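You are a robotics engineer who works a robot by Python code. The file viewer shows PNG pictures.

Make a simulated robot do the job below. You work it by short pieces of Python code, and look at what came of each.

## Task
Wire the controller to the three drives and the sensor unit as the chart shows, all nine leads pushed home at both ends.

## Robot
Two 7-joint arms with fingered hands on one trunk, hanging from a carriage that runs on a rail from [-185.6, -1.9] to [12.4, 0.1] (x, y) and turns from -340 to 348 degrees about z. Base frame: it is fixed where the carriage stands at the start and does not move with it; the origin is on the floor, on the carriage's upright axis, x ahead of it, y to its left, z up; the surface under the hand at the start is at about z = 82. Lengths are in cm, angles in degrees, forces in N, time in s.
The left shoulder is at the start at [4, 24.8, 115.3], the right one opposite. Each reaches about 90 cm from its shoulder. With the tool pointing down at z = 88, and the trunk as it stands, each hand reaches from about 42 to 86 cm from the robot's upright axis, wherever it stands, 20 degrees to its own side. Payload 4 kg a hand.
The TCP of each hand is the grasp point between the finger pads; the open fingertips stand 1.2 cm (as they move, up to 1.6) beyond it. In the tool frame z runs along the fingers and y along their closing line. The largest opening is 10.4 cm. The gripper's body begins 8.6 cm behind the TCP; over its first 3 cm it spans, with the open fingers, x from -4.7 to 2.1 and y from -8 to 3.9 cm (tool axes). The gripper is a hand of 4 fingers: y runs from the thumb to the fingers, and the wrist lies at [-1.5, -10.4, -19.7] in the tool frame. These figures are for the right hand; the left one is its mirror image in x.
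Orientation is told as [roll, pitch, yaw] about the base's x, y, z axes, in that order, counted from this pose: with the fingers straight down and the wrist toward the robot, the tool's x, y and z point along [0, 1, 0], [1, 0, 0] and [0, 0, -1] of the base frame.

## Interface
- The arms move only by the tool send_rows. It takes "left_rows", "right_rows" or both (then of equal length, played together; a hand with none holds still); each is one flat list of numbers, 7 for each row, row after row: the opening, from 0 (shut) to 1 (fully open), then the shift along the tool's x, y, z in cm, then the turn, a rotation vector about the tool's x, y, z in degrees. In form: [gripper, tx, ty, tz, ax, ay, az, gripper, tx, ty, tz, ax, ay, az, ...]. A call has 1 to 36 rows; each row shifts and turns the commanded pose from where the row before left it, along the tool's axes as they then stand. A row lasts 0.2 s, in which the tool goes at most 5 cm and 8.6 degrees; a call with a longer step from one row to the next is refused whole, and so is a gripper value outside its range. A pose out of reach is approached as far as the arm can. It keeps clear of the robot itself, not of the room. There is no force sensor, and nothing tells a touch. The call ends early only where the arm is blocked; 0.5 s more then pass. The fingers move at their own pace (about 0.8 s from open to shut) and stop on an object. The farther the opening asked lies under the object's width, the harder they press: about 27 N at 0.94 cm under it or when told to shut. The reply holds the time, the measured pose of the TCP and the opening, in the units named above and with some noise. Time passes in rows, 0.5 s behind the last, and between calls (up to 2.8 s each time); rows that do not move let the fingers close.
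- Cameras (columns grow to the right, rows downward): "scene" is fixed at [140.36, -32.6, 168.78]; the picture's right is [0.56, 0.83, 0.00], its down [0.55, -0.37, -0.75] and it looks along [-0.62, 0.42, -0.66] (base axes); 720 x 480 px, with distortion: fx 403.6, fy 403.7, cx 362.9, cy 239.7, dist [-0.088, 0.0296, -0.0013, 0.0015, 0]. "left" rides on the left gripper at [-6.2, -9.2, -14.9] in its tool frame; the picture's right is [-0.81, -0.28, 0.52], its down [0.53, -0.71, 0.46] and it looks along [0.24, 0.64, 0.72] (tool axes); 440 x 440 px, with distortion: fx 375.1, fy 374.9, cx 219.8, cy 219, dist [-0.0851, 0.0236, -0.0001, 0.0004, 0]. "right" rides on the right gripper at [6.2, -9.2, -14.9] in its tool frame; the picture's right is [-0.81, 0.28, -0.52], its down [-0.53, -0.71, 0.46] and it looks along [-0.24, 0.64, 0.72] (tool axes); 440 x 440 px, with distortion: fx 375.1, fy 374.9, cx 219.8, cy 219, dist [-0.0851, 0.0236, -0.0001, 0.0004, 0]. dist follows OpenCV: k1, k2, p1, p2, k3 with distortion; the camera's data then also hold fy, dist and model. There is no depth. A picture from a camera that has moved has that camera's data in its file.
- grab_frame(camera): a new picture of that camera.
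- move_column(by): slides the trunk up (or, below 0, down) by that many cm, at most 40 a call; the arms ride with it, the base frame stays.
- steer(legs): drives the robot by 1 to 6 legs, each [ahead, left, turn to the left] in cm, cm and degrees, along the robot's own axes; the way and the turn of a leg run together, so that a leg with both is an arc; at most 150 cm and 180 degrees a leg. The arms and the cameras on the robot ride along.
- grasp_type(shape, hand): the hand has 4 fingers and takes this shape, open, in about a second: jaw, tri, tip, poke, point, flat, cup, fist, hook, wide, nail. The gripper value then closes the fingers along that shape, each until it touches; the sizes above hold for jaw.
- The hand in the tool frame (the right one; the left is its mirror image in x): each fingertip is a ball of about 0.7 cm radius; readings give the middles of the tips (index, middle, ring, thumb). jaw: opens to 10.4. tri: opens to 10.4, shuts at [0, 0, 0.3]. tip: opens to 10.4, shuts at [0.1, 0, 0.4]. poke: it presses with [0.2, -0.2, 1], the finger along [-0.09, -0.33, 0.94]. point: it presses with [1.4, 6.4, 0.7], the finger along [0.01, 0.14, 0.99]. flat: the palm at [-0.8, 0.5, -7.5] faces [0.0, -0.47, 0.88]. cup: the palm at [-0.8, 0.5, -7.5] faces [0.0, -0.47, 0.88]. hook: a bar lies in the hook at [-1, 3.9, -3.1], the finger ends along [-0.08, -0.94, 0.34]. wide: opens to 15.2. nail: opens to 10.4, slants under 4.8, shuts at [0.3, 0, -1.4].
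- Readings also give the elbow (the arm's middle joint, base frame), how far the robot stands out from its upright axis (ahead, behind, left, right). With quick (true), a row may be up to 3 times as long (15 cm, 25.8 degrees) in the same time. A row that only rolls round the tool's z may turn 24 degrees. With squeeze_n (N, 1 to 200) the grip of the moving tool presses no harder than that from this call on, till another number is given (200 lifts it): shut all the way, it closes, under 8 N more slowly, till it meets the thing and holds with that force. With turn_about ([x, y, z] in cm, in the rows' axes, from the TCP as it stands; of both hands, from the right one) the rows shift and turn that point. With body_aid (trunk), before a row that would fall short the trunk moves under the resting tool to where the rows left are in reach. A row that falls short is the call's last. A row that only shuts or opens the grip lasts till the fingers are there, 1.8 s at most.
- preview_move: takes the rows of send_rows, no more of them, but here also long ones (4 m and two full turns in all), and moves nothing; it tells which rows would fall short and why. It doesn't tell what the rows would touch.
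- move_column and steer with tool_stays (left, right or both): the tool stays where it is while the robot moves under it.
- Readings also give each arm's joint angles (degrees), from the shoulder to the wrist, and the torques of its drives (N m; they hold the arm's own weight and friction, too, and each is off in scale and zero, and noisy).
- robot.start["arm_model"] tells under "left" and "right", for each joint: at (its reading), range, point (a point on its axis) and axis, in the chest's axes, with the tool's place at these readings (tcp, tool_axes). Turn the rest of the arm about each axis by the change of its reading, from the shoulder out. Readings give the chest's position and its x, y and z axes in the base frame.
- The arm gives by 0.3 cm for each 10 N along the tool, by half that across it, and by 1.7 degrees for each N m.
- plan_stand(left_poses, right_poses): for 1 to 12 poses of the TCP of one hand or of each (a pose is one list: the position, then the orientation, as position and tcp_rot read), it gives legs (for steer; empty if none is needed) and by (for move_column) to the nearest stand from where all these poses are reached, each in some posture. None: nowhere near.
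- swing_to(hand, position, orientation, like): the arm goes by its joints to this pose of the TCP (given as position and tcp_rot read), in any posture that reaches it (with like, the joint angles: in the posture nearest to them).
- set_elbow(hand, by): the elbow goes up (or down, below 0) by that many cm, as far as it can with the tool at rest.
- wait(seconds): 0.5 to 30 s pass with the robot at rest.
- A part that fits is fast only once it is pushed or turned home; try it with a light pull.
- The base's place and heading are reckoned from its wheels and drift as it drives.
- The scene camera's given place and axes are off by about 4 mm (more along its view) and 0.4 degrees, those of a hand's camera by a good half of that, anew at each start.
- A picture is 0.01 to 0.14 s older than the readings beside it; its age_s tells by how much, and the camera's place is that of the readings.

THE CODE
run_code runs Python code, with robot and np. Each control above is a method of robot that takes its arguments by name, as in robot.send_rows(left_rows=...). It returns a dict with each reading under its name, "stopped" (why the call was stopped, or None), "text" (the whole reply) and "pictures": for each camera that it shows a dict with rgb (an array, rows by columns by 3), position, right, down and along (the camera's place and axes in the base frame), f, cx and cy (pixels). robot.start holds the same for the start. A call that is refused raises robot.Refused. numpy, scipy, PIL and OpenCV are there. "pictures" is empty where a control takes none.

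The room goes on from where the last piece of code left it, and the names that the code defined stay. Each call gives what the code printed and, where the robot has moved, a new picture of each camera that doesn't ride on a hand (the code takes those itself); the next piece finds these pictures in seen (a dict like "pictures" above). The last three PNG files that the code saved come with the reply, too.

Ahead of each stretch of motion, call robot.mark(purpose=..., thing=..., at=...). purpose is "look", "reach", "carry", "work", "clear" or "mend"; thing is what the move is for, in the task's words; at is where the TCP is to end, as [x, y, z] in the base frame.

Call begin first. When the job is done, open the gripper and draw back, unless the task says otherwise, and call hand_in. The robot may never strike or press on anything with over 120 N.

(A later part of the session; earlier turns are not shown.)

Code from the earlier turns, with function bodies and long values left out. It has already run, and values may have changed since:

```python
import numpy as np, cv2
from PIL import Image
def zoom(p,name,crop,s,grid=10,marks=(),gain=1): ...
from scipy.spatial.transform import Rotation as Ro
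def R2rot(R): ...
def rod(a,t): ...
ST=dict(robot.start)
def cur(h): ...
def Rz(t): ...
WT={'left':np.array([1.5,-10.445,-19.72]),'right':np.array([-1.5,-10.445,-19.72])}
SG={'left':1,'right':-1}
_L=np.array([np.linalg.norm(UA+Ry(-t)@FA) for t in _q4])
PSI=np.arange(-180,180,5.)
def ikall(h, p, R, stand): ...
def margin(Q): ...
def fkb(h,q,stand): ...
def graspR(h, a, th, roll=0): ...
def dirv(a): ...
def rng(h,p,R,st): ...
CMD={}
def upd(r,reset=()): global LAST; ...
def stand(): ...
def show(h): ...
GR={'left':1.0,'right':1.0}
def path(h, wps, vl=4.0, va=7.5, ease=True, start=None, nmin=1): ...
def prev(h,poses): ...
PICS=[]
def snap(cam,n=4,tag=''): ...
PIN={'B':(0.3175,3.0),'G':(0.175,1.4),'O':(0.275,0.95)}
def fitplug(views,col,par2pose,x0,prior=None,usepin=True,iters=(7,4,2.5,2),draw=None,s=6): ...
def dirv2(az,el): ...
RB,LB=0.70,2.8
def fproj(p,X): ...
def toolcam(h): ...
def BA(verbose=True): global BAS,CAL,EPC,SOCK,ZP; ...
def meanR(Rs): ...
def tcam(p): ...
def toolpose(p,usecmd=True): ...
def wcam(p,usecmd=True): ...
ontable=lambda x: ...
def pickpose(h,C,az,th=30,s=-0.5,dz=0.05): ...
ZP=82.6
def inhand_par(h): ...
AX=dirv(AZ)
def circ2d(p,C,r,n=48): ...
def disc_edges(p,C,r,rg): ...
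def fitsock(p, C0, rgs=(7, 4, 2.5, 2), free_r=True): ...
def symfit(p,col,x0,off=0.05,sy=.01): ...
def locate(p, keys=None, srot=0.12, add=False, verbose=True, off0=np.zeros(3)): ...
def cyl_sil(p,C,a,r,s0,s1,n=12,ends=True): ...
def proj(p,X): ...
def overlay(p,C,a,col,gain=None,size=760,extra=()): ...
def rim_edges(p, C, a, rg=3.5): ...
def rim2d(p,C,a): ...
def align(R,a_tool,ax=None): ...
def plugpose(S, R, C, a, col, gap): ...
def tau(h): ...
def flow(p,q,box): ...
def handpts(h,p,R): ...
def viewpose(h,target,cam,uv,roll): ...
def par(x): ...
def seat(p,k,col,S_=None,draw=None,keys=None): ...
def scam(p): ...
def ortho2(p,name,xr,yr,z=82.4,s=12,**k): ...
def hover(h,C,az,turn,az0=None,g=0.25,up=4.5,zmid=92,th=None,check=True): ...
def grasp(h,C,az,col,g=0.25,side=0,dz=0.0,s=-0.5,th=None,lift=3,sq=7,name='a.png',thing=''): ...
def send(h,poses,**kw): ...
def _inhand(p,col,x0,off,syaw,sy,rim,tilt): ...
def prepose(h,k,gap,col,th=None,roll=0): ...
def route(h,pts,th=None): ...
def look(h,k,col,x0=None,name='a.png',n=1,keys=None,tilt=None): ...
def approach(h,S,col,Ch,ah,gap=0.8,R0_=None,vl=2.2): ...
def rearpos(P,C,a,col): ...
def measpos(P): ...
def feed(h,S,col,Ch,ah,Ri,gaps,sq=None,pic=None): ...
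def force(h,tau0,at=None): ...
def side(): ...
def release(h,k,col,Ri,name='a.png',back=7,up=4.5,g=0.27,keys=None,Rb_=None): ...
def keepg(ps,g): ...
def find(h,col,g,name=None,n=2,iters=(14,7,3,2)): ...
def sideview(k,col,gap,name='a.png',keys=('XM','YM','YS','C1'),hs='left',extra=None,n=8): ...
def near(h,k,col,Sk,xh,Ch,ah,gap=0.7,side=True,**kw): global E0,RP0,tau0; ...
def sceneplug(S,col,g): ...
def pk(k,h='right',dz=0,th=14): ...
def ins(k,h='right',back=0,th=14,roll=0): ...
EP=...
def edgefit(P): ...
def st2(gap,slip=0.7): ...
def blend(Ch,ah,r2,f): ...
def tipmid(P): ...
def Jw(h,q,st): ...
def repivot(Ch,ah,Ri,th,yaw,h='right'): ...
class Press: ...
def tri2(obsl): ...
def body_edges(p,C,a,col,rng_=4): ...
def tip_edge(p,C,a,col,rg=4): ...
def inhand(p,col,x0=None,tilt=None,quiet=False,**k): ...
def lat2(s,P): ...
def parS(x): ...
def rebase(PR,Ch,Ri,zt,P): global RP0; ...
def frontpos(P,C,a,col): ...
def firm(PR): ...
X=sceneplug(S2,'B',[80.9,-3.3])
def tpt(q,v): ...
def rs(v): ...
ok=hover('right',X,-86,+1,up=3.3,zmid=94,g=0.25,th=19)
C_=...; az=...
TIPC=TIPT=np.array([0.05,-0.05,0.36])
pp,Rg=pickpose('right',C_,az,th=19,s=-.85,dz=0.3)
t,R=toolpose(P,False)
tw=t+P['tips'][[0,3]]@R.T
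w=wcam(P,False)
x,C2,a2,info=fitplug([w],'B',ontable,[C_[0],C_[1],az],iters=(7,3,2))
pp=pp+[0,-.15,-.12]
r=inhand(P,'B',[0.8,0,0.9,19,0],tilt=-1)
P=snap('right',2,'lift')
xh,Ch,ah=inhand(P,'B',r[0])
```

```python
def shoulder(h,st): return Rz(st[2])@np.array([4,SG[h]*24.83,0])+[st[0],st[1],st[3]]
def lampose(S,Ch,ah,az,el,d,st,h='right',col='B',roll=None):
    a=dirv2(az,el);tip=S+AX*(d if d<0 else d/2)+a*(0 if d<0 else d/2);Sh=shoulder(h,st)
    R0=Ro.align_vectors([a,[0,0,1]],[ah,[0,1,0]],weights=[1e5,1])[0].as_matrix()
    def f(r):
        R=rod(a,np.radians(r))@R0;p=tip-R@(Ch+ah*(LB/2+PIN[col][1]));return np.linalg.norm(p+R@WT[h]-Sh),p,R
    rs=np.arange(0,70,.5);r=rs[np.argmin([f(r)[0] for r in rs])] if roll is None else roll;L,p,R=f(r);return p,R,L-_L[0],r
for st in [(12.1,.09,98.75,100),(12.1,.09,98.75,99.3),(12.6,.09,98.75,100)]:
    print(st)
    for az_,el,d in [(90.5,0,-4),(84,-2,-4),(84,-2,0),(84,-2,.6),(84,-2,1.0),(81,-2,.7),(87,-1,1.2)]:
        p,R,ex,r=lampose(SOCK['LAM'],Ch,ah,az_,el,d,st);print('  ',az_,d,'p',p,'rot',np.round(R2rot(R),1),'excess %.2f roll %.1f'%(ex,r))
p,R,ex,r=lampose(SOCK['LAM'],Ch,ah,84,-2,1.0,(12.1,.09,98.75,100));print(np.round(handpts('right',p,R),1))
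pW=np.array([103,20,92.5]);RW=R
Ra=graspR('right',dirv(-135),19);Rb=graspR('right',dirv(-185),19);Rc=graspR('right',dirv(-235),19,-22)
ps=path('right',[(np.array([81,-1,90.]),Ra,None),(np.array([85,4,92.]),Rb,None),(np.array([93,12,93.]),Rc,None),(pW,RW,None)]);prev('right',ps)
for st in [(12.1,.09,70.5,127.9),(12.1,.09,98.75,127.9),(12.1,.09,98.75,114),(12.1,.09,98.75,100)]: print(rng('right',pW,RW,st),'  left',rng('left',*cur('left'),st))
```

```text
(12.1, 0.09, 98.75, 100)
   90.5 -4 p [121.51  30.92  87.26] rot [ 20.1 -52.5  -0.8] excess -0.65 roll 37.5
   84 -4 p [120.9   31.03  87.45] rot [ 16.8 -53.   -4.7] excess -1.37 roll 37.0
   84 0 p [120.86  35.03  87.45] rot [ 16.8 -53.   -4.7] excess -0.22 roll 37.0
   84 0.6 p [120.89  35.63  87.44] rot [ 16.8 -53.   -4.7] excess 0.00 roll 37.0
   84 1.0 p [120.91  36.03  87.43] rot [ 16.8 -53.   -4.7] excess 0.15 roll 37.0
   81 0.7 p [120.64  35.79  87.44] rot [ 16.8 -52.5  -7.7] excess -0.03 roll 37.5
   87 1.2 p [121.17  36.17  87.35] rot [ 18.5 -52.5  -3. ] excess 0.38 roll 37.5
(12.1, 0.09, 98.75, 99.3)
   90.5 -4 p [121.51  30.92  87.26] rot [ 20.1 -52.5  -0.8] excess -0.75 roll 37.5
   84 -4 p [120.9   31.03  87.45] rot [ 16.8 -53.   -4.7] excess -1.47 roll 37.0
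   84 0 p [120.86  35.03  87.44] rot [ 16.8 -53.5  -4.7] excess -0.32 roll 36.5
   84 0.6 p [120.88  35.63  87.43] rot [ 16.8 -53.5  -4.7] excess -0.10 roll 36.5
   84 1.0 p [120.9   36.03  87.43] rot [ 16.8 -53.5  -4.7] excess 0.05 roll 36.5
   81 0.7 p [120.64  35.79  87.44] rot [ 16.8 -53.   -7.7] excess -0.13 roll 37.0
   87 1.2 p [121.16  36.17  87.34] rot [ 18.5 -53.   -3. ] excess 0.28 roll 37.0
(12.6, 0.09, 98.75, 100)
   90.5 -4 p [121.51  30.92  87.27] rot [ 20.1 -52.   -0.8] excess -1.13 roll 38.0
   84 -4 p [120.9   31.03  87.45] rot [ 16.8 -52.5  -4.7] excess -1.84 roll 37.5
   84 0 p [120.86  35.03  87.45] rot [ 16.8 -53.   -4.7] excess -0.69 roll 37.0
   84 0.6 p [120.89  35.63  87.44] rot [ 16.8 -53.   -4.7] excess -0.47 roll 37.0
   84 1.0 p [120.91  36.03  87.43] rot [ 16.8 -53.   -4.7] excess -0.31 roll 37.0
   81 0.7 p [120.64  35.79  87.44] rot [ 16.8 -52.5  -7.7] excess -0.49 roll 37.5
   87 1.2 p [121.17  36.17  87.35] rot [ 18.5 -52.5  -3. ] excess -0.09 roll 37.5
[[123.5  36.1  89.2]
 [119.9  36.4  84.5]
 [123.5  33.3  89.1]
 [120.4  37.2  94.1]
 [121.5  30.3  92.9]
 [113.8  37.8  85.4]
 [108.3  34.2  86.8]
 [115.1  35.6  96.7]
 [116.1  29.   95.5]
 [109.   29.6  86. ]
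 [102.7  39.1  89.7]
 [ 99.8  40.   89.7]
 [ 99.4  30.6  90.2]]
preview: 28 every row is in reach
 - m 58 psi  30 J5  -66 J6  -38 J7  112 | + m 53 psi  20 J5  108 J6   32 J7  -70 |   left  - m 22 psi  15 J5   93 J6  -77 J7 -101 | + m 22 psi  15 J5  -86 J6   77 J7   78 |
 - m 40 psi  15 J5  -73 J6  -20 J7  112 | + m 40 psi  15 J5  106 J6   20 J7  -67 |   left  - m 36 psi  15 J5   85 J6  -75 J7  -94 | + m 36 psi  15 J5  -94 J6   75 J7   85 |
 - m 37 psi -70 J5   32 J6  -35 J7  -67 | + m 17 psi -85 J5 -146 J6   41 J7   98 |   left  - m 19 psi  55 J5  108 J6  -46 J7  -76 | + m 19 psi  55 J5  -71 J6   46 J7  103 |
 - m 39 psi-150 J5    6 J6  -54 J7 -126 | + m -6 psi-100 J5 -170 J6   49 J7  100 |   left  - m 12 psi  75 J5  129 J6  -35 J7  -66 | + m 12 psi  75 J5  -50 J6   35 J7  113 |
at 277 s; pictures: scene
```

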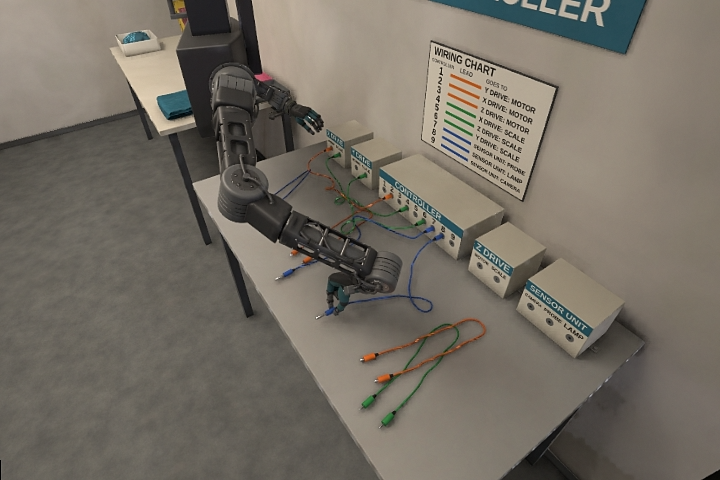

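```python
S2=snap('scene',20,'lifted BC1')
def camviews(q,pose,h='right',s=16,hw=18):
    p,R=pose;sc=scam(q);tc=toolcam(h);c0=p+R@tc['position'];ax=[R@tc[k] for k in('right','down','along')];c=proj(sc,c0).round().astype(int)
    mk=[tuple(proj(sc,c0))]+[(*proj(sc,c0+i*1.3*ax[0]+j*1.3*ax[1]+k*ax[2]),(255,255,0) if k==0 else (0,255,255)) for i in(-1,1) for j in(-1,1) for k in(0,-2.6)]
    print('px/cm %.2f'%(403/np.linalg.norm(c0-sc['position'])));return zoom(q,None,(c[0]-hw,c[1]-hw,c[0]+hw,c[1]+hw),s,grid=10,gain=1.7,marks=mk)
ims=[camviews(S2,cur('right')),camviews(PICS[167],PICS[166]['tcp']),camviews(PICS[154],PICS[153]['tcp']),camviews(PICS[135],PICS[133]['tcp']),camviews(PICS[128],PICS[127]['tcp']),camviews(PICS[100],PICS[99]['tcp'])]
print([PICS[i]['tag'] for i in(166,153,133,127,99)])
Image.fromarray(np.vstack([np.hstack(ims[:3]),np.hstack(ims[3:])])).save('a.png')
```

```text
px/cm 4.54
px/cm 3.47
px/cm 3.38
px/cm 3.37
px/cm 2.75
px/cm 3.11
['C8 done', 'C7 done', 'before C7', 'YS done', 'C6 check']
at 277 s; pictures: a.png
```

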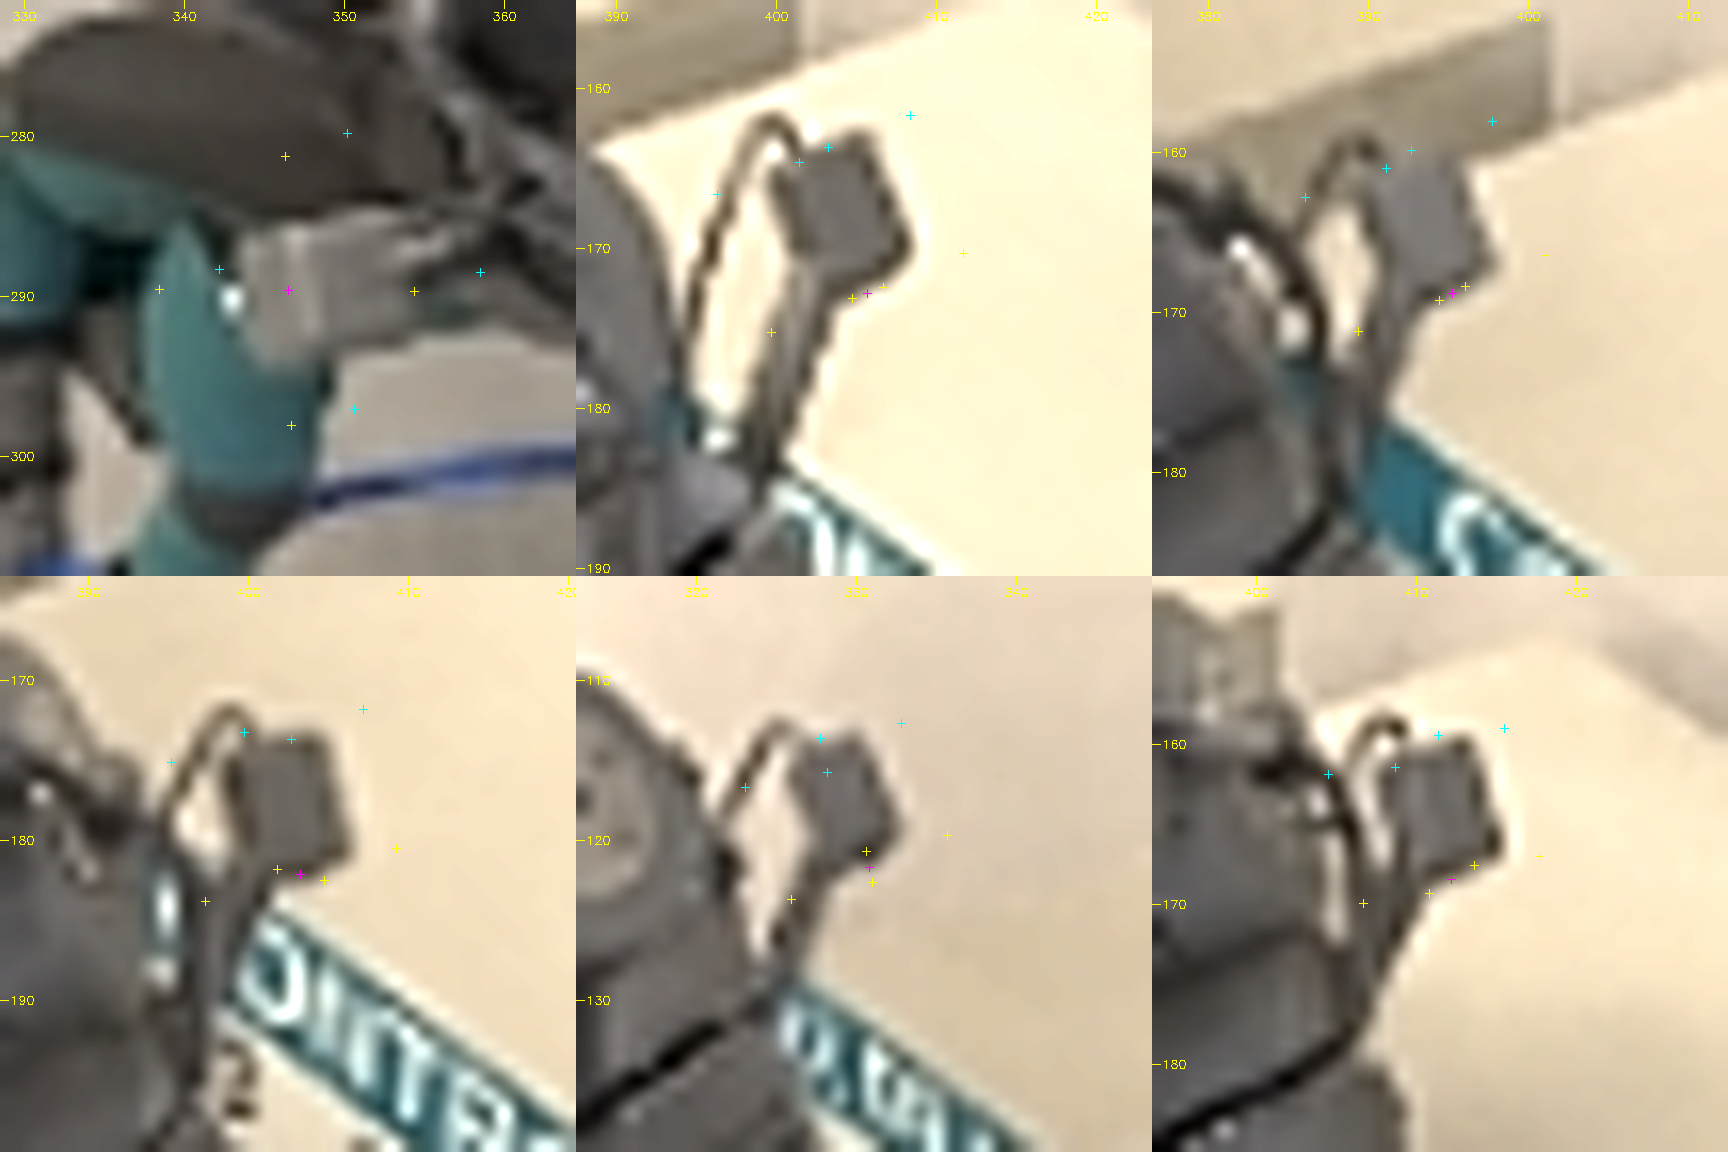

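```python
pW=np.array([115,24,103.]);RW=lampose(SOCK['LAM'],Ch,ah,87,-1,1.0,(12.1,.09,98.75,100))[1]
ps=path('right',[(np.array([82,-1,91.]),Ra,None),(np.array([88,5,95.]),Rb,None),(np.array([100,14,100.]),Rc,None),(pW,RW,None)],vl=4.5,va=8.2)
if prev('right',ps):
    send('right',ps);show('right');P=snap('right',1,'W1');r=inhand(P,'B',xh);print(P['tips'][[0,3]].ravel(),stand())
    Image.fromarray(np.hstack([cv2.resize(P['rgb'],(532,532)),cv2.resize(overlay(tcam(P),r[1],r[2],'B'),(760,532))])).save('a.png')
```

```text
preview: 26 every row is in reach
r p [114.99  24.18 102.8 ] err [-0.01  0.18 -0.2 ] w 0.0 q [45, 27, 60, 44, -41, 2, 25] t 282.7
right p [114.99  24.18 102.8 ] rot [18.3, -52.4, -2.9] w 0.0 q [45.0, 26.7, 60.1, 43.6, -41.0, 2.2, 24.9] elbow [59.85, 9.31, 109.35] t 282.7
(raw face 11.0 rim 0) inhand [-3.58 -0.06 -0.53 17.36 -0.    0.    0.7 ] face 11.0 sd 3.6 n 2 rim 0 tip 1 mad 0.00 alts [(np.float64(11.0), np.float64(0.0))] pin [ 0.62 -0.07  0.78] sep 1.15 d 0.22
[ 0.23  0.4   0.38  0.03 -0.75  0.43] (12.12, 0.03, np.float64(70.47066057291431), 127.9)
at 283 s; pictures: scene, a.png
```

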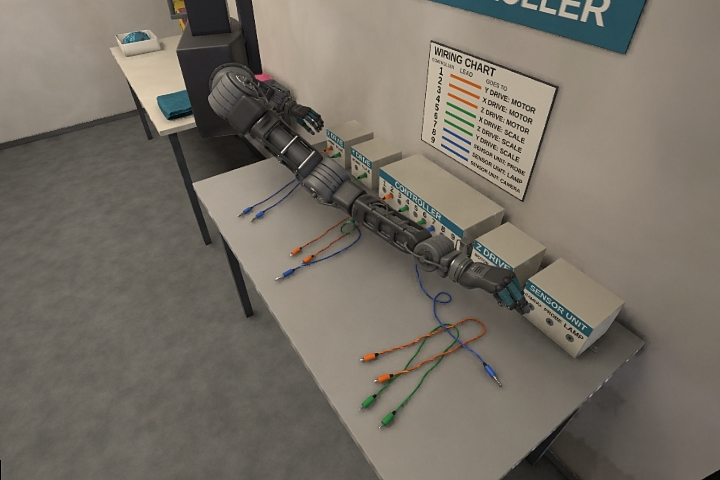

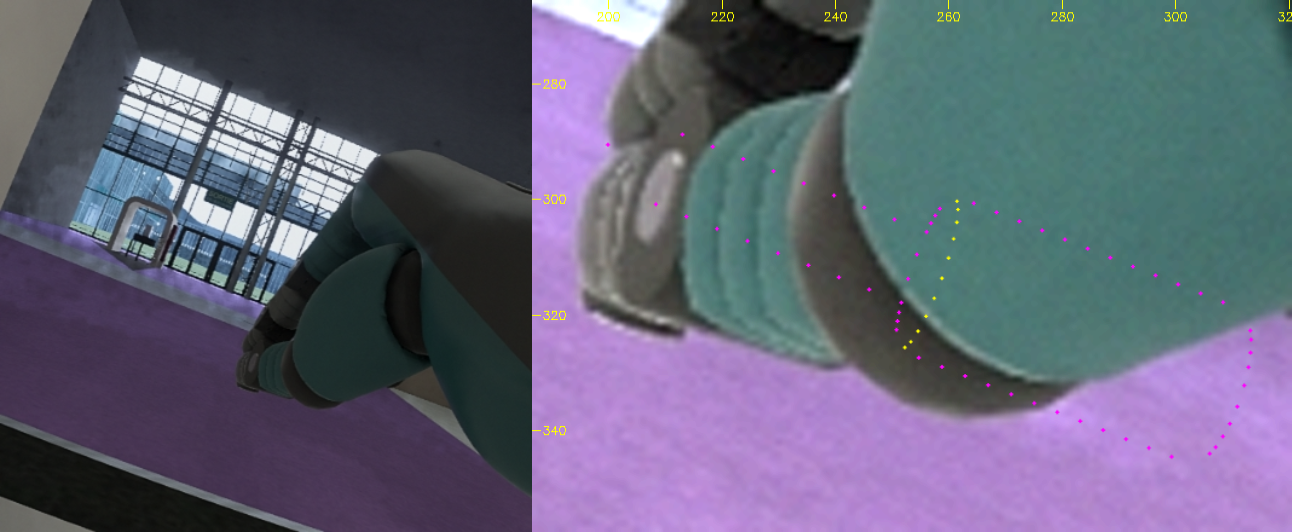

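```python
S2=snap('scene',20,'dropped');ortho2(S2,'b.png',(70,134),(-14,42),s=15)
X=sceneplug(S2,'B',[118,17])
robot.mark(purpose='mend',thing='blue lead 8, second plug',at=[X[0]-1,X[1],83])
H=np.radians(70.4);dx=1.5
r=upd(robot.steer(legs=[[dx*np.cos(H),-dx*np.sin(H),0],[0,0,28.3]],tool_stays='both'),['left','right']);EP+=1
print(r['text'][:400]);print(r['text'][-330:]);show('left');show('right');print(stand())
```

```text
scene [116.53  19.74  82.56]
time: 294.6
left_position: [-5.83, 39.43, 88.66]
left_tcp_rot: [20.7, -34.9, 6.0]
left_gripper_width: 4.09
left_shape: jaw
left_fingertips: [[-0.64, 2.83, 0.38], [1.12, 2.79, 0.38], [2.73, 2.78, -0.07], [0.08, -2.79, 0.31]]
left_joint angles: [13.4, 58.7, -47.8, 108.0, -44.2, 33.3, 66.5]
left_joint torques: [7.97, 7.22, 6.53, 4.8, 0.75, -0.1, 0.02]
left_elbow: [-40.66, 2.45, 109.7]
right_position:
ques: [-1.29, 18.68, 1.09, 8.0, 0.16, 0.83, 0.02]
right_elbow: [59.53, 9.46, 105.49]
trunk travel left (down, up): [-40.1, 36.2]
robot x, y, heading: [12.37, 0.35, 98.7]
stands out: [44.9, 9.4, 59.5, 107.0]
chest position: [12.13, -0.01, 127.9]
chest axes: [[-0.1519, 0.9884, -0.0002], [-0.9884, -0.1519, 0.0], [0.0, 0.0002, 1.0]]
left p [-5.83 39.43 88.66] rot [20.7, -34.9, 6.0] w 4.09 q [13.4, 58.7, -47.8, 108.0, -44.2, 33.3, 66.5] elbow [-40.66, 2.45, 109.7] t 294.6
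right p [115.01  23.88 102.72] rot [18.7, -52.6, -2.8] w 0.0 q [-6.2, 40.7, 84.4, 55.3, -15.5, -4.9, 36.5] elbow [59.53, 9.46, 105.49] t 294.6
(12.13, -0.01, np.float64(98.73701445323755), 127.9)
at 295 s; pictures: scene, b.png
```

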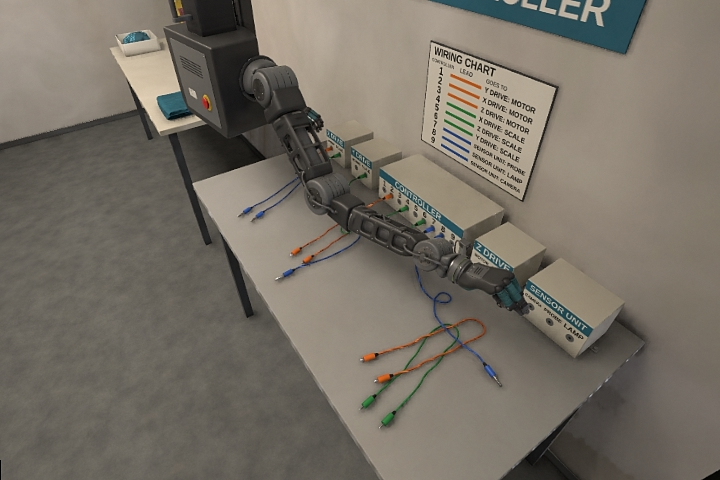

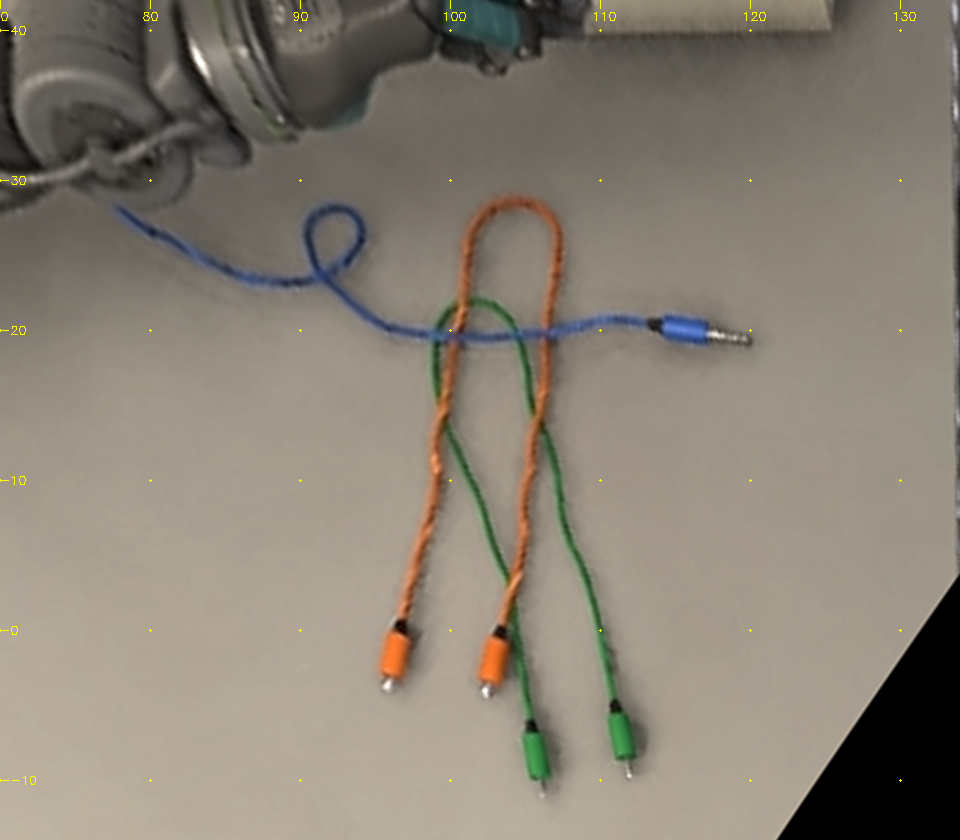

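```python
q=np.array(ST['right_joint angles']);print(fkb('right',q,stand())[0]-cur('right')[0],[np.round(fkb('right',PICS[i]['q'],PICS[i]['stand'])[0]-PICS[i]['tcp'][0],2) for i in(133,157,166)])
stF=(12.13,0,98.74,99.7)
TIPC=TIPT
p1,R1=pickpose('right',[115.7,20,ZP],8,th=42,s=-.5,dz=.08)
p2,R2=pickpose('right',[109.5,27,ZP],88,th=42,s=-.5,dz=.08)
p3,R3=pickpose('right',[109.5,27,ZP],88,th=26,s=-.85,dz=.15)
ahp=inhand_par('right')([0,0,0,26,0])[1];Chp=TIPT+ahp*.85+.15*np.array([-ahp[2],0,ahp[0]])
p4,R4,ex,r=lampose(SOCK['LAM'],Chp,ahp,81,-2,0,stF);print(ex,r,p4,[round(lampose(SOCK['LAM'],Chp,ahp,81,-2,d,stF)[2],2) for d in(.5,1)],handpts('right',p4,R4)[10])
for nm,p,R in [('now',*cur('right')),('pick1',p1,R1),('stage',p2,R2),('pick2',p3,R3),('lam',p4,R4)]:
    r=ikall('right',p,R,stF)
    if r is None: print(nm,'far',np.linalg.norm(p+R@WT['right']-shoulder('right',stF)));continue
    Q,E=r;print(nm,'L %.1f'%np.linalg.norm(p+R@WT['right']-shoulder('right',stF)))
    for psi in(0,45,90,120,150,-180,-135):
        i=np.argmin(abs(PSI-psi));print('   ',psi,'E',np.round(E[i]),[(np.round(Q[k,i]).astype(int).tolist()) for k in range(4) if margin(Q[k,i])>0])
```

```text
[ 0.11 -0.04  0.08] [array([-0.05,  0.03, -0.19]), array([-0.07, -0.02, -0.07]), array([-0.07,  0.05, -0.05])]
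-0.4039755407657424 39.0 [120.77  34.99  87.26] [np.float64(-0.22), np.float64(-0.02)] [102.55  37.01  90.29]
now L 58.8
    0 E [66.  8. 86.] [[-19, 59, 92, 70, 7, -37, 23], [161, 121, -88, 70, 7, -37, 23]]
    45 E [67. -2. 94.] [[111, 124, -82, 70, 10, -34, 65]]
    90 E [ 66.  -4. 107.] [[66, 128, -81, 70, 7, -30, 112]]
    120 E [ 64.   1. 115.] [[38, 131, -83, 70, 2, -28, 146]]
    150 E [ 62.   8. 119.] []
    -180 E [ 61.  17. 119.] [[165, 48, 88, 70, -8, -30, -145], [-15, 132, -92, 70, -8, -30, -145]]
    -135 E [ 60.  27. 110.] [[124, 50, 83, 70, -9, -34, -99], [-56, 130, -97, 70, -9, -34, -99]]
pick1 L 66.6
    0 E [67. 16. 92.] [[12, 70, 60, 33, -31, -77, 119], [12, 70, 60, 33, 149, 77, -61]]
    45 E [68. 12. 95.] [[-30, 78, 57, 33, 10, -79, 132], [150, 102, -123, 33, 10, -79, 132]]
    90 E [ 68.  11. 100.] [[73, 98, -90, 33, 51, -73, 142], [73, 98, -90, 33, -129, 73, -38]]
    120 E [ 68.  13. 103.] [[16, 100, -62, 33, 79, -65, 146], [16, 100, -62, 33, -101, 65, -34]]
    150 E [ 67.  16. 105.] [[160, 75, 124, 33, 108, -57, 145], [160, 75, 124, 33, -72, 57, -35], [-20, 105, -56, 33, 108, -57, 145], [-20, 105, -56, 33, -72, 57, -35]]
    -180 E [ 66.  19. 105.] [[135, 70, 120, 33, 140, -50, 140], [135, 70, 120, 33, -40, 50, -40], [-45, 110, -60, 33, 140, -50, 140], [-45, 110, -60, 33, -40, 50, -40]]
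    -135 E [ 65.  23. 101.] [[103, 65, 106, 33, 14, 48, -56]]
stage L 62.8
    0 E [66.  6. 86.] [[-22, 57, 97, 55, 42, -64, 28], [-22, 57, 97, 55, -138, 64, -152], [158, 123, -83, 55, 42, -64, 28], [158, 123, -83, 55, -138, 64, -152]]
    45 E [66. -1. 92.] [[-61, 56, 89, 55, 76, -47, 40], [-61, 56, 89, 55, -104, 47, -140], [119, 124, -91, 55, 76, -47, 40], [119, 124, -91, 55, -104, 47, -140]]
    90 E [ 67.  -2. 102.] [[80, 123, -98, 55, 121, -28, 35], [80, 123, -98, 55, -59, 28, -145]]
    120 E [ 67.   1. 108.] [[53, 120, -101, 55, -7, 20, -172]]
    150 E [ 67.   7. 111.] [[23, 117, -101, 55, -131, -25, -24], [23, 117, -101, 55, 49, 25, 156]]
    -180 E [ 66.  14. 111.] [[-9, 115, -98, 55, -95, -38, -34], [-9, 115, -98, 55, 85, 38, 146]]
    -135 E [ 65.  21. 104.] [[118, 67, 91, 55, -59, -57, -28], [118, 67, 91, 55, 121, 57, 152], [-62, 113, -89, 55, -59, -57, -28], [-62, 113, -89, 55, 121, 57, 152]]
pick2 L 63.3
    0 E [67.  8. 88.] [[-19, 62, 92, 53, 28, -71, 27], [-19, 62, 92, 53, -152, 71, -153], [161, 118, -88, 53, 28, -71, 27], [161, 118, -88, 53, -152, 71, -153]]
    45 E [67.  1. 94.] [[-63, 62, 92, 53, 62, -58, 42], [-63, 62, 92, 53, -118, 58, -138], [117, 118, -88, 53, 62, -58, 42], [117, 118, -88, 53, -118, 58, -138]]
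    90 E [ 68.   0. 103.] [[73, 119, -90, 53, 101, -39, 45], [73, 119, -90, 53, -79, 39, -135]]
    120 E [ 67.   3. 109.] [[44, 119, -91, 53, 137, -28, 34], [44, 119, -91, 53, -43, 28, -146]]
    150 E [ 66.   9. 112.] []
    -180 E [ 65.  15. 112.] [[165, 62, 88, 53, -123, -31, -17], [165, 62, 88, 53, 57, 31, 163], [-15, 118, -92, 53, -123, -31, -17], [-15, 118, -92, 53, 57, 31, 163]]
    -135 E [ 64.  23. 106.] [[120, 63, 88, 53, -78, -50, -22], [120, 63, 88, 53, 102, 50, 158], [-60, 117, -92, 53, -78, -50, -22], [-60, 117, -92, 53, 102, 50, 158]]
lam L 67.5
    0 E [66. 16. 92.] [[16, 70, 56, 23, -60, -10, 91], [16, 70, 56, 23, 120, 10, -89]]
    45 E [67. 14. 93.] [[-6, 76, 33, 23, -39, -16, 115], [-6, 76, 33, 23, 141, 16, -65]]
    90 E [68. 14. 96.] [[-26, 85, 9, 23, -18, -20, 138], [-26, 85, 9, 23, 162, 20, -42]]
    120 E [68. 15. 98.] [[-58, 91, 11, 23, -3, -21, 154]]
    150 E [67. 17. 99.] [[-61, 97, -15, 23, 12, -21, 169]]
    -180 E [67. 19. 99.] []
    -135 E [66. 21. 97.] [[83, 70, 126, 23, 49, -14, -151], [83, 70, 126, 23, -131, 14, 29]]
at 295 s; pictures: none, as the robot has not moved
```

```python
p1,R1=pickpose('right',[115.7,20,ZP],10,th=38,s=-.5,dz=.1)
Lw=lambda p,R,st=None:np.linalg.norm(p+R@WT['right']-shoulder('right',stand() if st is None else st))
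print(Lw(p1,R1,stF),Lw(p1+[0,0,4],R1,stF))
ps=path('right',[(p1+[0,0,4+28.2],R1,.3)])
if prev('right',ps):
    send('right',ps,squeeze_n=5);show('right');print('elbow after ride',ST['right_elbow'][2]-28.2,stand())
    if ST['right_elbow'][2]-28.2>90.5:
        upd(robot.move_column(by=-24,tool_stays='left'),['left','right']);show('left');show('right');print(stand())
```

```text
67.06980747197875 67.05935038310079
preview: 13 every row is in reach
r p [114.88  19.56 115.17] err [-0.08 -0.26  0.06] w 3.14 q [73, 68, 74, 28, -98, -65, 106] t 299.9
right p [114.88  19.56 115.17] rot [37.8, -0.1, -80.3] w 3.14 q [73.2, 68.3, 73.7, 27.8, -97.8, -64.6, 105.5] elbow [65.46, 21.44, 126.31] t 299.9
elbow after ride 98.11 (12.09, 0.14, np.float64(98.74267743577892), 127.98)
left p [-5.75 39.42 88.71] rot [20.7, -34.9, 6.0] w 4.09 q [36.5, 76.4, -43.7, 130.4, -47.3, 31.9, 104.1] elbow [-44.7, 3.09, 97.49] t 303.9
right p [114.97  19.74  91.21] rot [38.0, -0.2, -80.1] w 3.17 q [74.8, 67.9, 75.4, 28.0, -100.9, -63.6, 105.6] elbow [65.47, 21.77, 102.61] t 303.9
(12.05, 0.02, np.float64(98.74267743577892), 104.21)
at 304 s; pictures: scene
```

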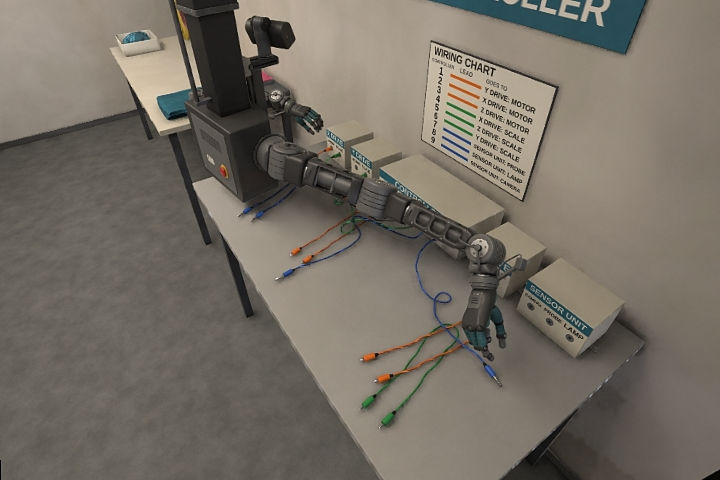

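```python
upd(robot.move_column(by=-4.2,tool_stays='left'),['left','right']);show('left');show('right');print(stand())
C_,az,n=find('right','B',[115.7,20,-9],'b.png',n=4)
S2=snap('scene',12,'low');sc=scam(S2);zoom(S2,'a.png',(180,130,320,240),7,gain=1.8,marks=proj(sc,np.array([tpt(S2,(a,-14.5,-14.9)) for a in(-8.6,6)]+[np.r_[tpt(S2,(a,-14.5,0))[:2],81.95] for a in(-8.6,6)])))
```

```text
left p [-5.75 39.44 88.7 ] rot [20.7, -34.9, 6.1] w 4.09 q [41.6, 76.9, -41.6, 131.3, -48.2, 34.3, 111.9] elbow [-45.31, 3.45, 94.45] t 305.3
right p [115.06  19.83  86.96] rot [38.0, -0.2, -80.1] w 3.17 q [74.7, 68.2, 75.0, 27.6, -100.4, -63.8, 105.7] elbow [65.43, 21.18, 98.22] t 305.3
(12.13, 0.1, np.float64(98.74267743577892), 99.84)
plug [115.61  19.87  -1.67] n 16 mad 0.07 mean 0.00
at 305 s; pictures: scene, b.png, a.png
```

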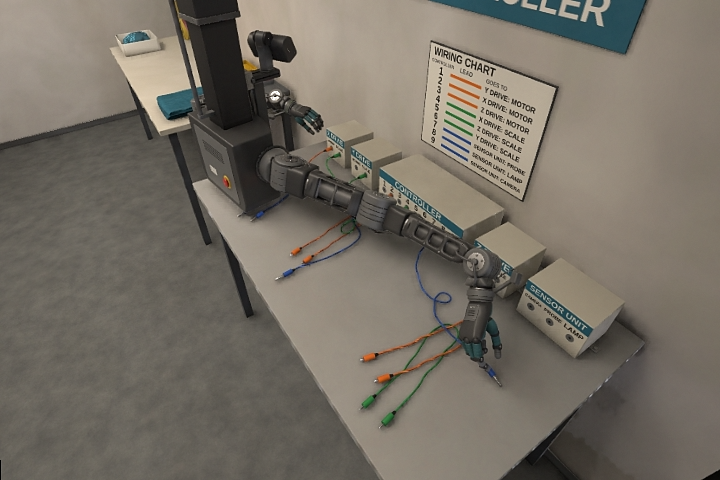

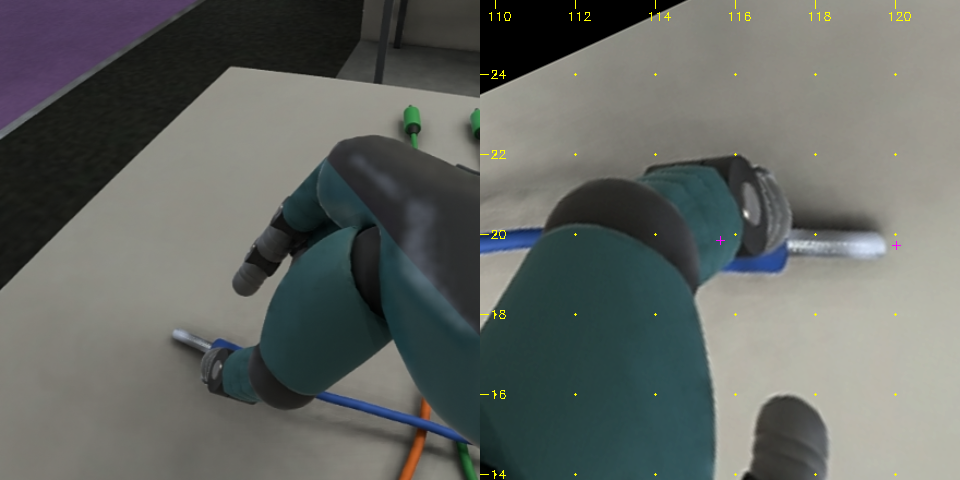

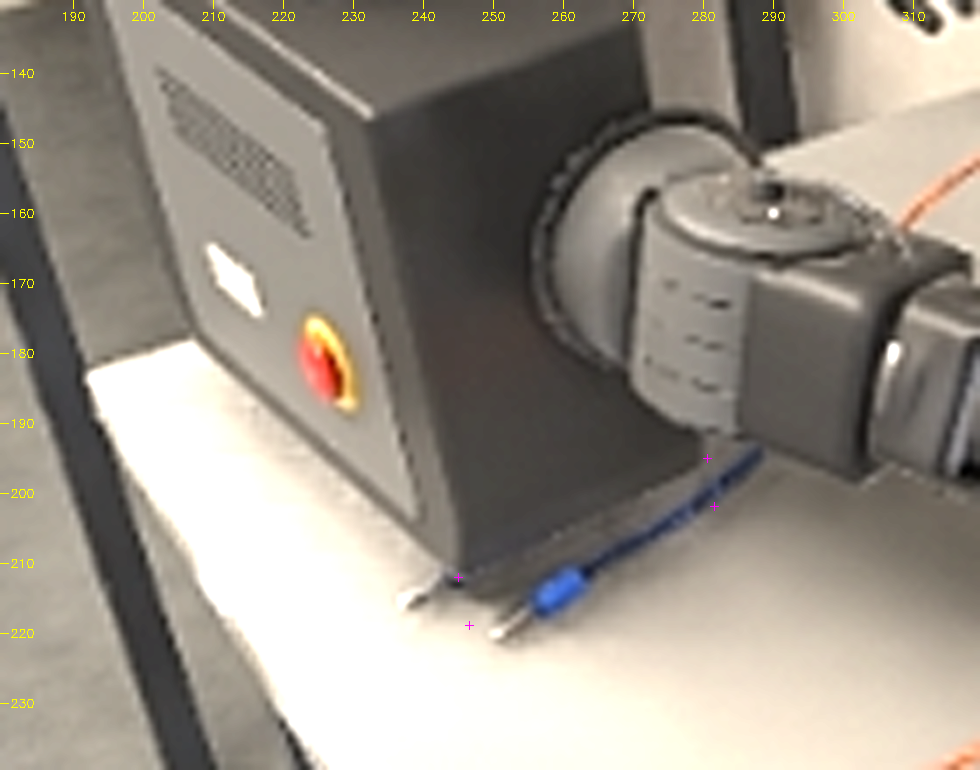

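```python
p1,R1=pickpose('right',[115.7,19.9,ZP],11,th=37,s=-.4,dz=.15);print(Lw(p1,R1))
robot.mark(purpose='mend',thing='blue lead 8, second plug',at=p1.tolist())
send('right',path('right',[(p1+[0,0,1.6],R1,.28),(p1,R1,.28)],vl=1.6));show('right');print(stand())
P=snap('right',4,'around BC1b');t,R=toolpose(P,False);tw=t+P['tips'][[0,3]]@R.T;print('tips',tw)
w=wcam(P,False)
def ont2(x): return np.array([x[0],x[1],ZP+x[4]]),dirv2(x[2],x[3])
x,C2,a2,info=fitplug([w],'B',ont2,np.array([115.7,19.9,-4,-3,.1]),prior=lambda x:np.repeat(np.r_[(x[3]+3)/4,(x[4]+.025*x[3])/.03]*.06,9),iters=(9,4,2.5,2));print(x,info)
Image.fromarray(np.hstack([cv2.resize(P['rgb'],(532,532)),cv2.resize(overlay(w,C2,a2,'B'),(760,532))])).save('a.png')
```

```text
67.15650610717256
r p [114.97  19.69  83.24] err [-0.1  -0.04  0.28] w 2.88 q [68, 67, 83, 28, -100, -62, 106] t 306.4
right p [114.97  19.69  83.24] rot [37.1, 0.4, -79.3] w 2.88 q [67.5, 67.4, 82.9, 27.8, -100.0, -61.5, 106.2] elbow [65.43, 21.52, 96.72] t 306.4
(12.15, 0.12, np.float64(98.74267743577892), 99.85)
tips [[115.54  17.7   82.91]
 [114.84  22.04  83.04]]
[115.51  19.8   -0.93  -1.66   0.07] n 47 mad 0.17 mean 0.06
at 306 s; pictures: scene, a.png
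```

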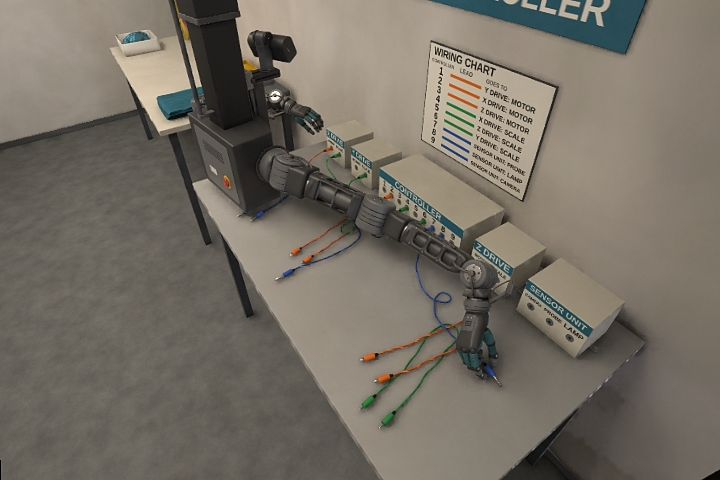

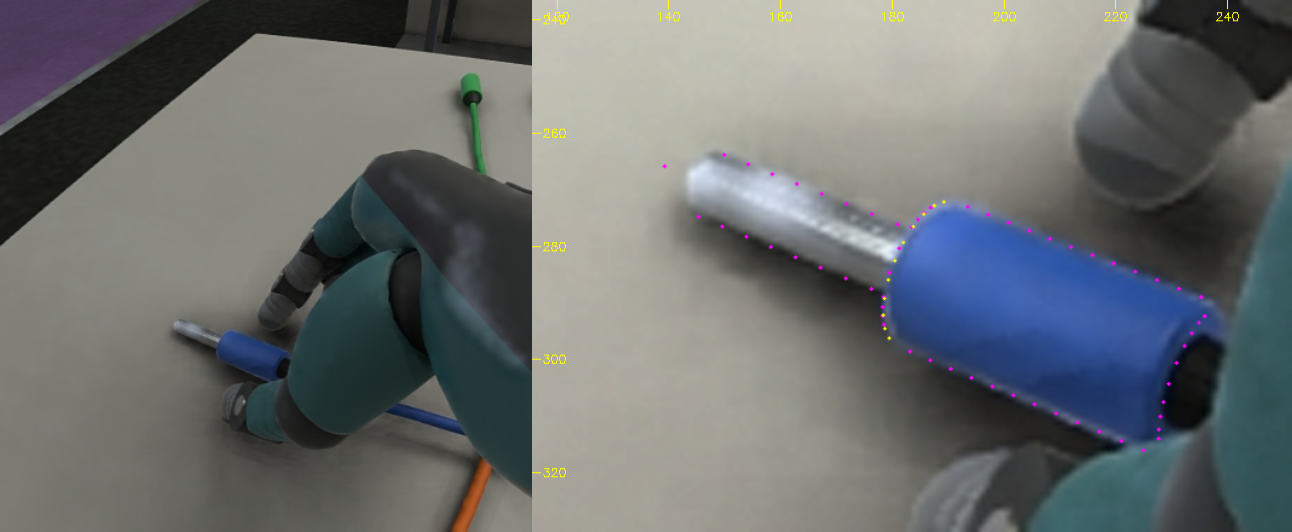

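```python
from scipy.optimize import brentq
def atL(y,az,th,L,dz): 
    f=lambda x:Lw(*pickpose('right',[x,y,ZP],az,th=th,s=-.4,dz=dz))-L
    x=brentq(f,95,125);return pickpose('right',[x,y,ZP],az,th=th,s=-.4,dz=dz),x
wp=[atL(y,az_,37,L,dz) for y,az_,L,dz in [(20.5,20,66.6,.8),(22.5,40,66.0,1.0),(25.5,62,65.8,1.0),(27.7,81,65.9,.6)]];print([round(w_[1],1) for w_ in wp])
Xs=np.array([wp[-1][1],27.7,ZP]);print('pick2 L',Lw(*pickpose('right',Xs,81,th=26,s=-.8,dz=.15)))
pg=p1+[0,-.05,-.25];pl,Rl=pickpose('right',Xs,81,th=37,s=-.4,dz=-.05)
ps=path('right',[(p,R,0) for (p,R),_ in wp]+[(pl,Rl,0)],start=(pg,R1),vl=3,va=7.5);ps=keepg(ps,0)
if prev('right',[(pg,R1,.28)]+ps):
    send('right',[(pg,R1,.28),(pg,R1,0)],squeeze_n=5);print(np.array(ST['right_fingertips'])[[0,3]].ravel())
    send('right',ps);print(np.array(ST['right_fingertips'])[[0,3]].ravel());show('right');print(stand())
    P=snap('right',1,'staged');r=inhand(P,'B',[0.4,0,0.7,37,0],tilt=-20)
    Image.fromarray(np.hstack([cv2.resize(P['rgb'],(532,532)),cv2.resize(overlay(tcam(P),r[1],r[2],'B'),(760,532))])).save('a.png')
```

```text
[116.7, 117.8, 116.7, 113.9]
pick2 L 66.68018628256344
preview: 12 every row is in reach
r p [115.1   19.39  83.18] err [ 0.03 -0.29  0.47] w 1.71 q [67, 67, 83, 28, -100, -61, 106] t 307.2
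[ 0.07  1.69  0.37  0.11 -1.48  0.26]
r p [113.98  26.87  83.15] err [ 0.13 -0.17  0.39] w 0.8 q [97, 73, 93, 37, -59, -51, -5] t 310.0
[ 0.12  1.22  0.49  0.08 -1.38  0.3 ]
right p [113.98  26.87  83.15] rot [37.3, 0.2, -8.9] w 0.8 q [97.4, 72.7, 93.2, 37.3, -59.1, -51.0, -5.3] elbow [66.41, 19.37, 99.95] t 310.0
(12.24, 0.1, np.float64(98.73135129865358), 99.47)
inhand [ 0.03  0.02  0.62 36.9   5.71 -0.32 -2.04] face -19.9 sd 0.2 n 32 rim 0 tip 1 mad 0.11 alts [(np.float64(-19.9), np.float64(1.03))] pin [3.53 0.46 3.25] sep 2.60 d 0.22
at 310 s; pictures: scene, a.png
```

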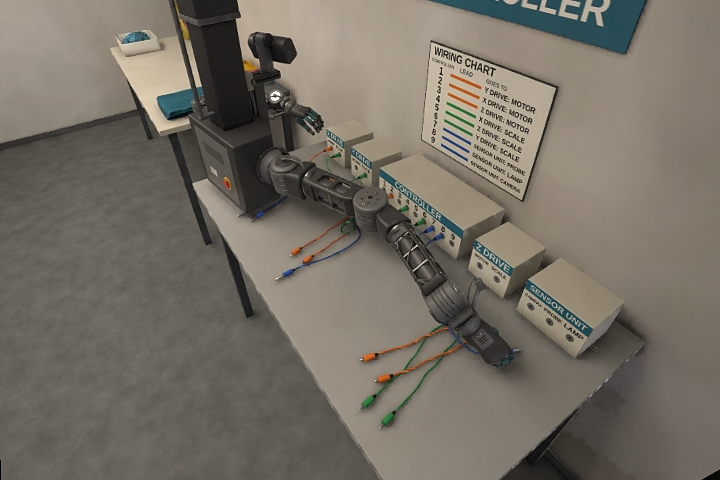

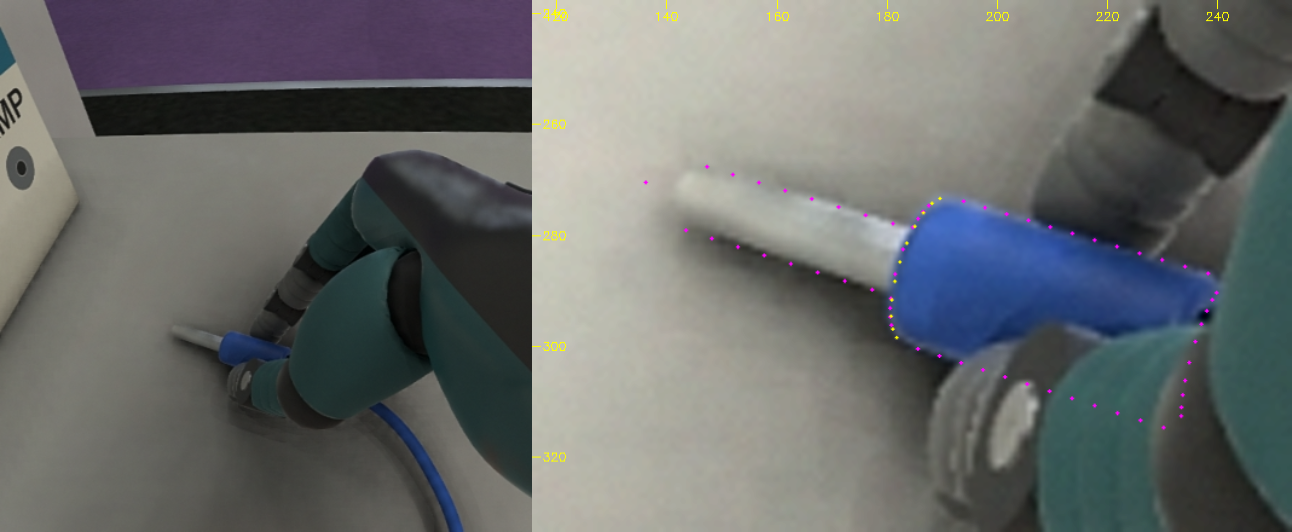

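```python
PS=snap('right',6,'LAM from stage');L=locate(PS,['LAM','PRO','CAM'],add=True);print(measpos(PS)-PS['cmd'][0],L[0]['LAM'] if L else None)
t,R=toolpose(PS,False);Cw=t+R@r[1];aw=R@r[2];azs=np.degrees(np.arctan2(aw[1],aw[0]));print(Cw,azs)
p3,R3=pickpose('right',[Cw[0],Cw[1],ZP],azs,th=26,s=-.75,dz=.35);print(Lw(p3,R3))
p0,R0_=CMD['right'];send('right',[(p0+[0,0,.2],R0_,.24)]*2+keepg(path('right',[(p3,R3,.24)],start=(p0+[0,0,.2],R0_),va=5),.24));show('right');print(stand())
P=snap('right',6,'around BC1c');t,R=toolpose(P,False);tw=t+P['tips'][[0,3]]@R.T;print('tips',tw)
w=wcam(P,False)
def ont3(x): return np.array([x[0],x[1],ZP+max(0,-x[3])*.0245]),dirv2(x[2],x[3])
x,C2,a2,info=fitplug([w],'B',ont3,np.array([Cw[0],Cw[1],azs,-6]),prior=lambda x:np.repeat(np.r_[(x[3]+5)/4]*.06,9),iters=(9,4,2.5,2));print(x,C2,info)
Image.fromarray(np.hstack([cv2.resize(P['rgb'],(532,532)),cv2.resize(overlay(w,C2,a2,'B'),(760,532))])).save('a.png')
```

```text
locate {'LAM': (1.099, 48)} off [-0.49  0.02 -0.38] +- [0.09 0.08 0.07] rot [ 0.   -0.01 -0.01] cost 0.7
[ 0.1  -0.1   0.44] [121.43  40.33  86.37]
[114.02  27.33  82.73] 75.39461178766238
66.04585992539748
r p [113.64  26.47  83.34] err [-0.19  0.08  0.13] w 2.51 q [91, 69, 88, 37, -69, -51, 9] t 311.7
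right p [113.64  26.47  83.34] rot [26.1, 0.1, -15.0] w 2.51 q [91.3, 69.4, 87.6, 37.0, -68.8, -51.3, 8.9] elbow [65.92, 21.02, 99.49] t 311.7
(12.01, 0.09, np.float64(98.73701445323755), 99.32)
tips [[115.26  26.28  83.11]
 [112.24  26.86  83.13]]
[114.21  27.22  49.41   0.58] [114.21  27.22  82.56] n 41 mad 0.25 mean 0.13
at 313 s; pictures: scene, a.png
```

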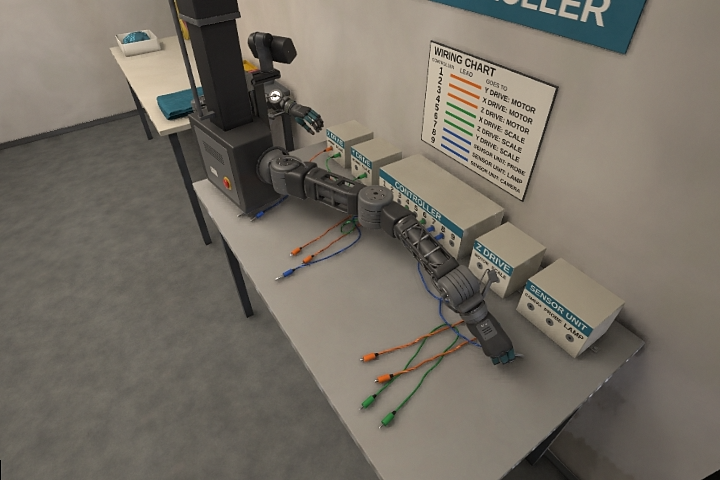

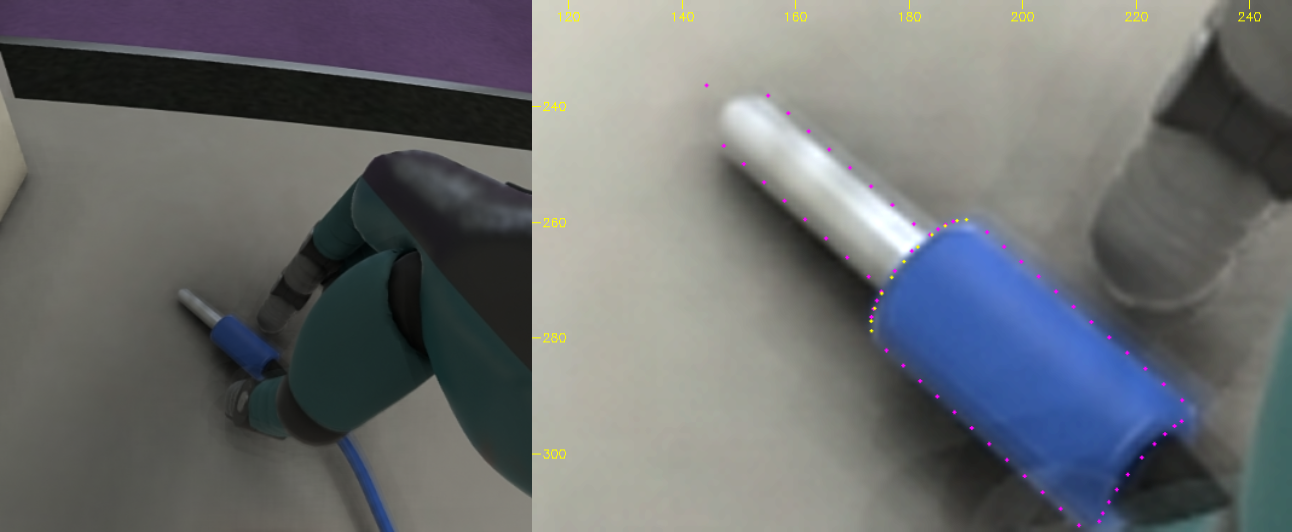

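```python
P=snap('right',5,'around BC1d');t,R=toolpose(P,False);tw=t+P['tips'][[0,3]]@R.T;print('tips',tw,P['tips'][[0,3]].ravel())
w=wcam(P,False)
x,C2,a2,info=fitplug([w],'B',ont3,np.array([114.2,27.2,49,-6]),prior=lambda x:np.repeat(np.r_[(x[3]+6)/1]*.06,9),iters=(9,4,2.5,2));print(x,C2,info,stand())
Image.fromarray(np.hstack([cv2.resize(P['rgb'],(532,532)),cv2.resize(overlay(w,C2,a2,'B'),(760,532))])).save('a.png')
S2=snap('scene',8,'stage');zoom(S2,'b.png',(400,270,600,400),5,gain=1.5)
```

```text
tips [[115.26  26.27  83.11]
 [112.24  26.86  83.13]] [ 0.15  1.64  0.32 -0.03 -1.43  0.21]
[114.17  27.24  49.06  -1.64] [114.17  27.24  82.6 ] n 40 mad 0.15 mean 0.06 (12.01, 0.09, np.float64(98.73701445323755), 99.32)
at 313 s; pictures: a.png, b.png
```

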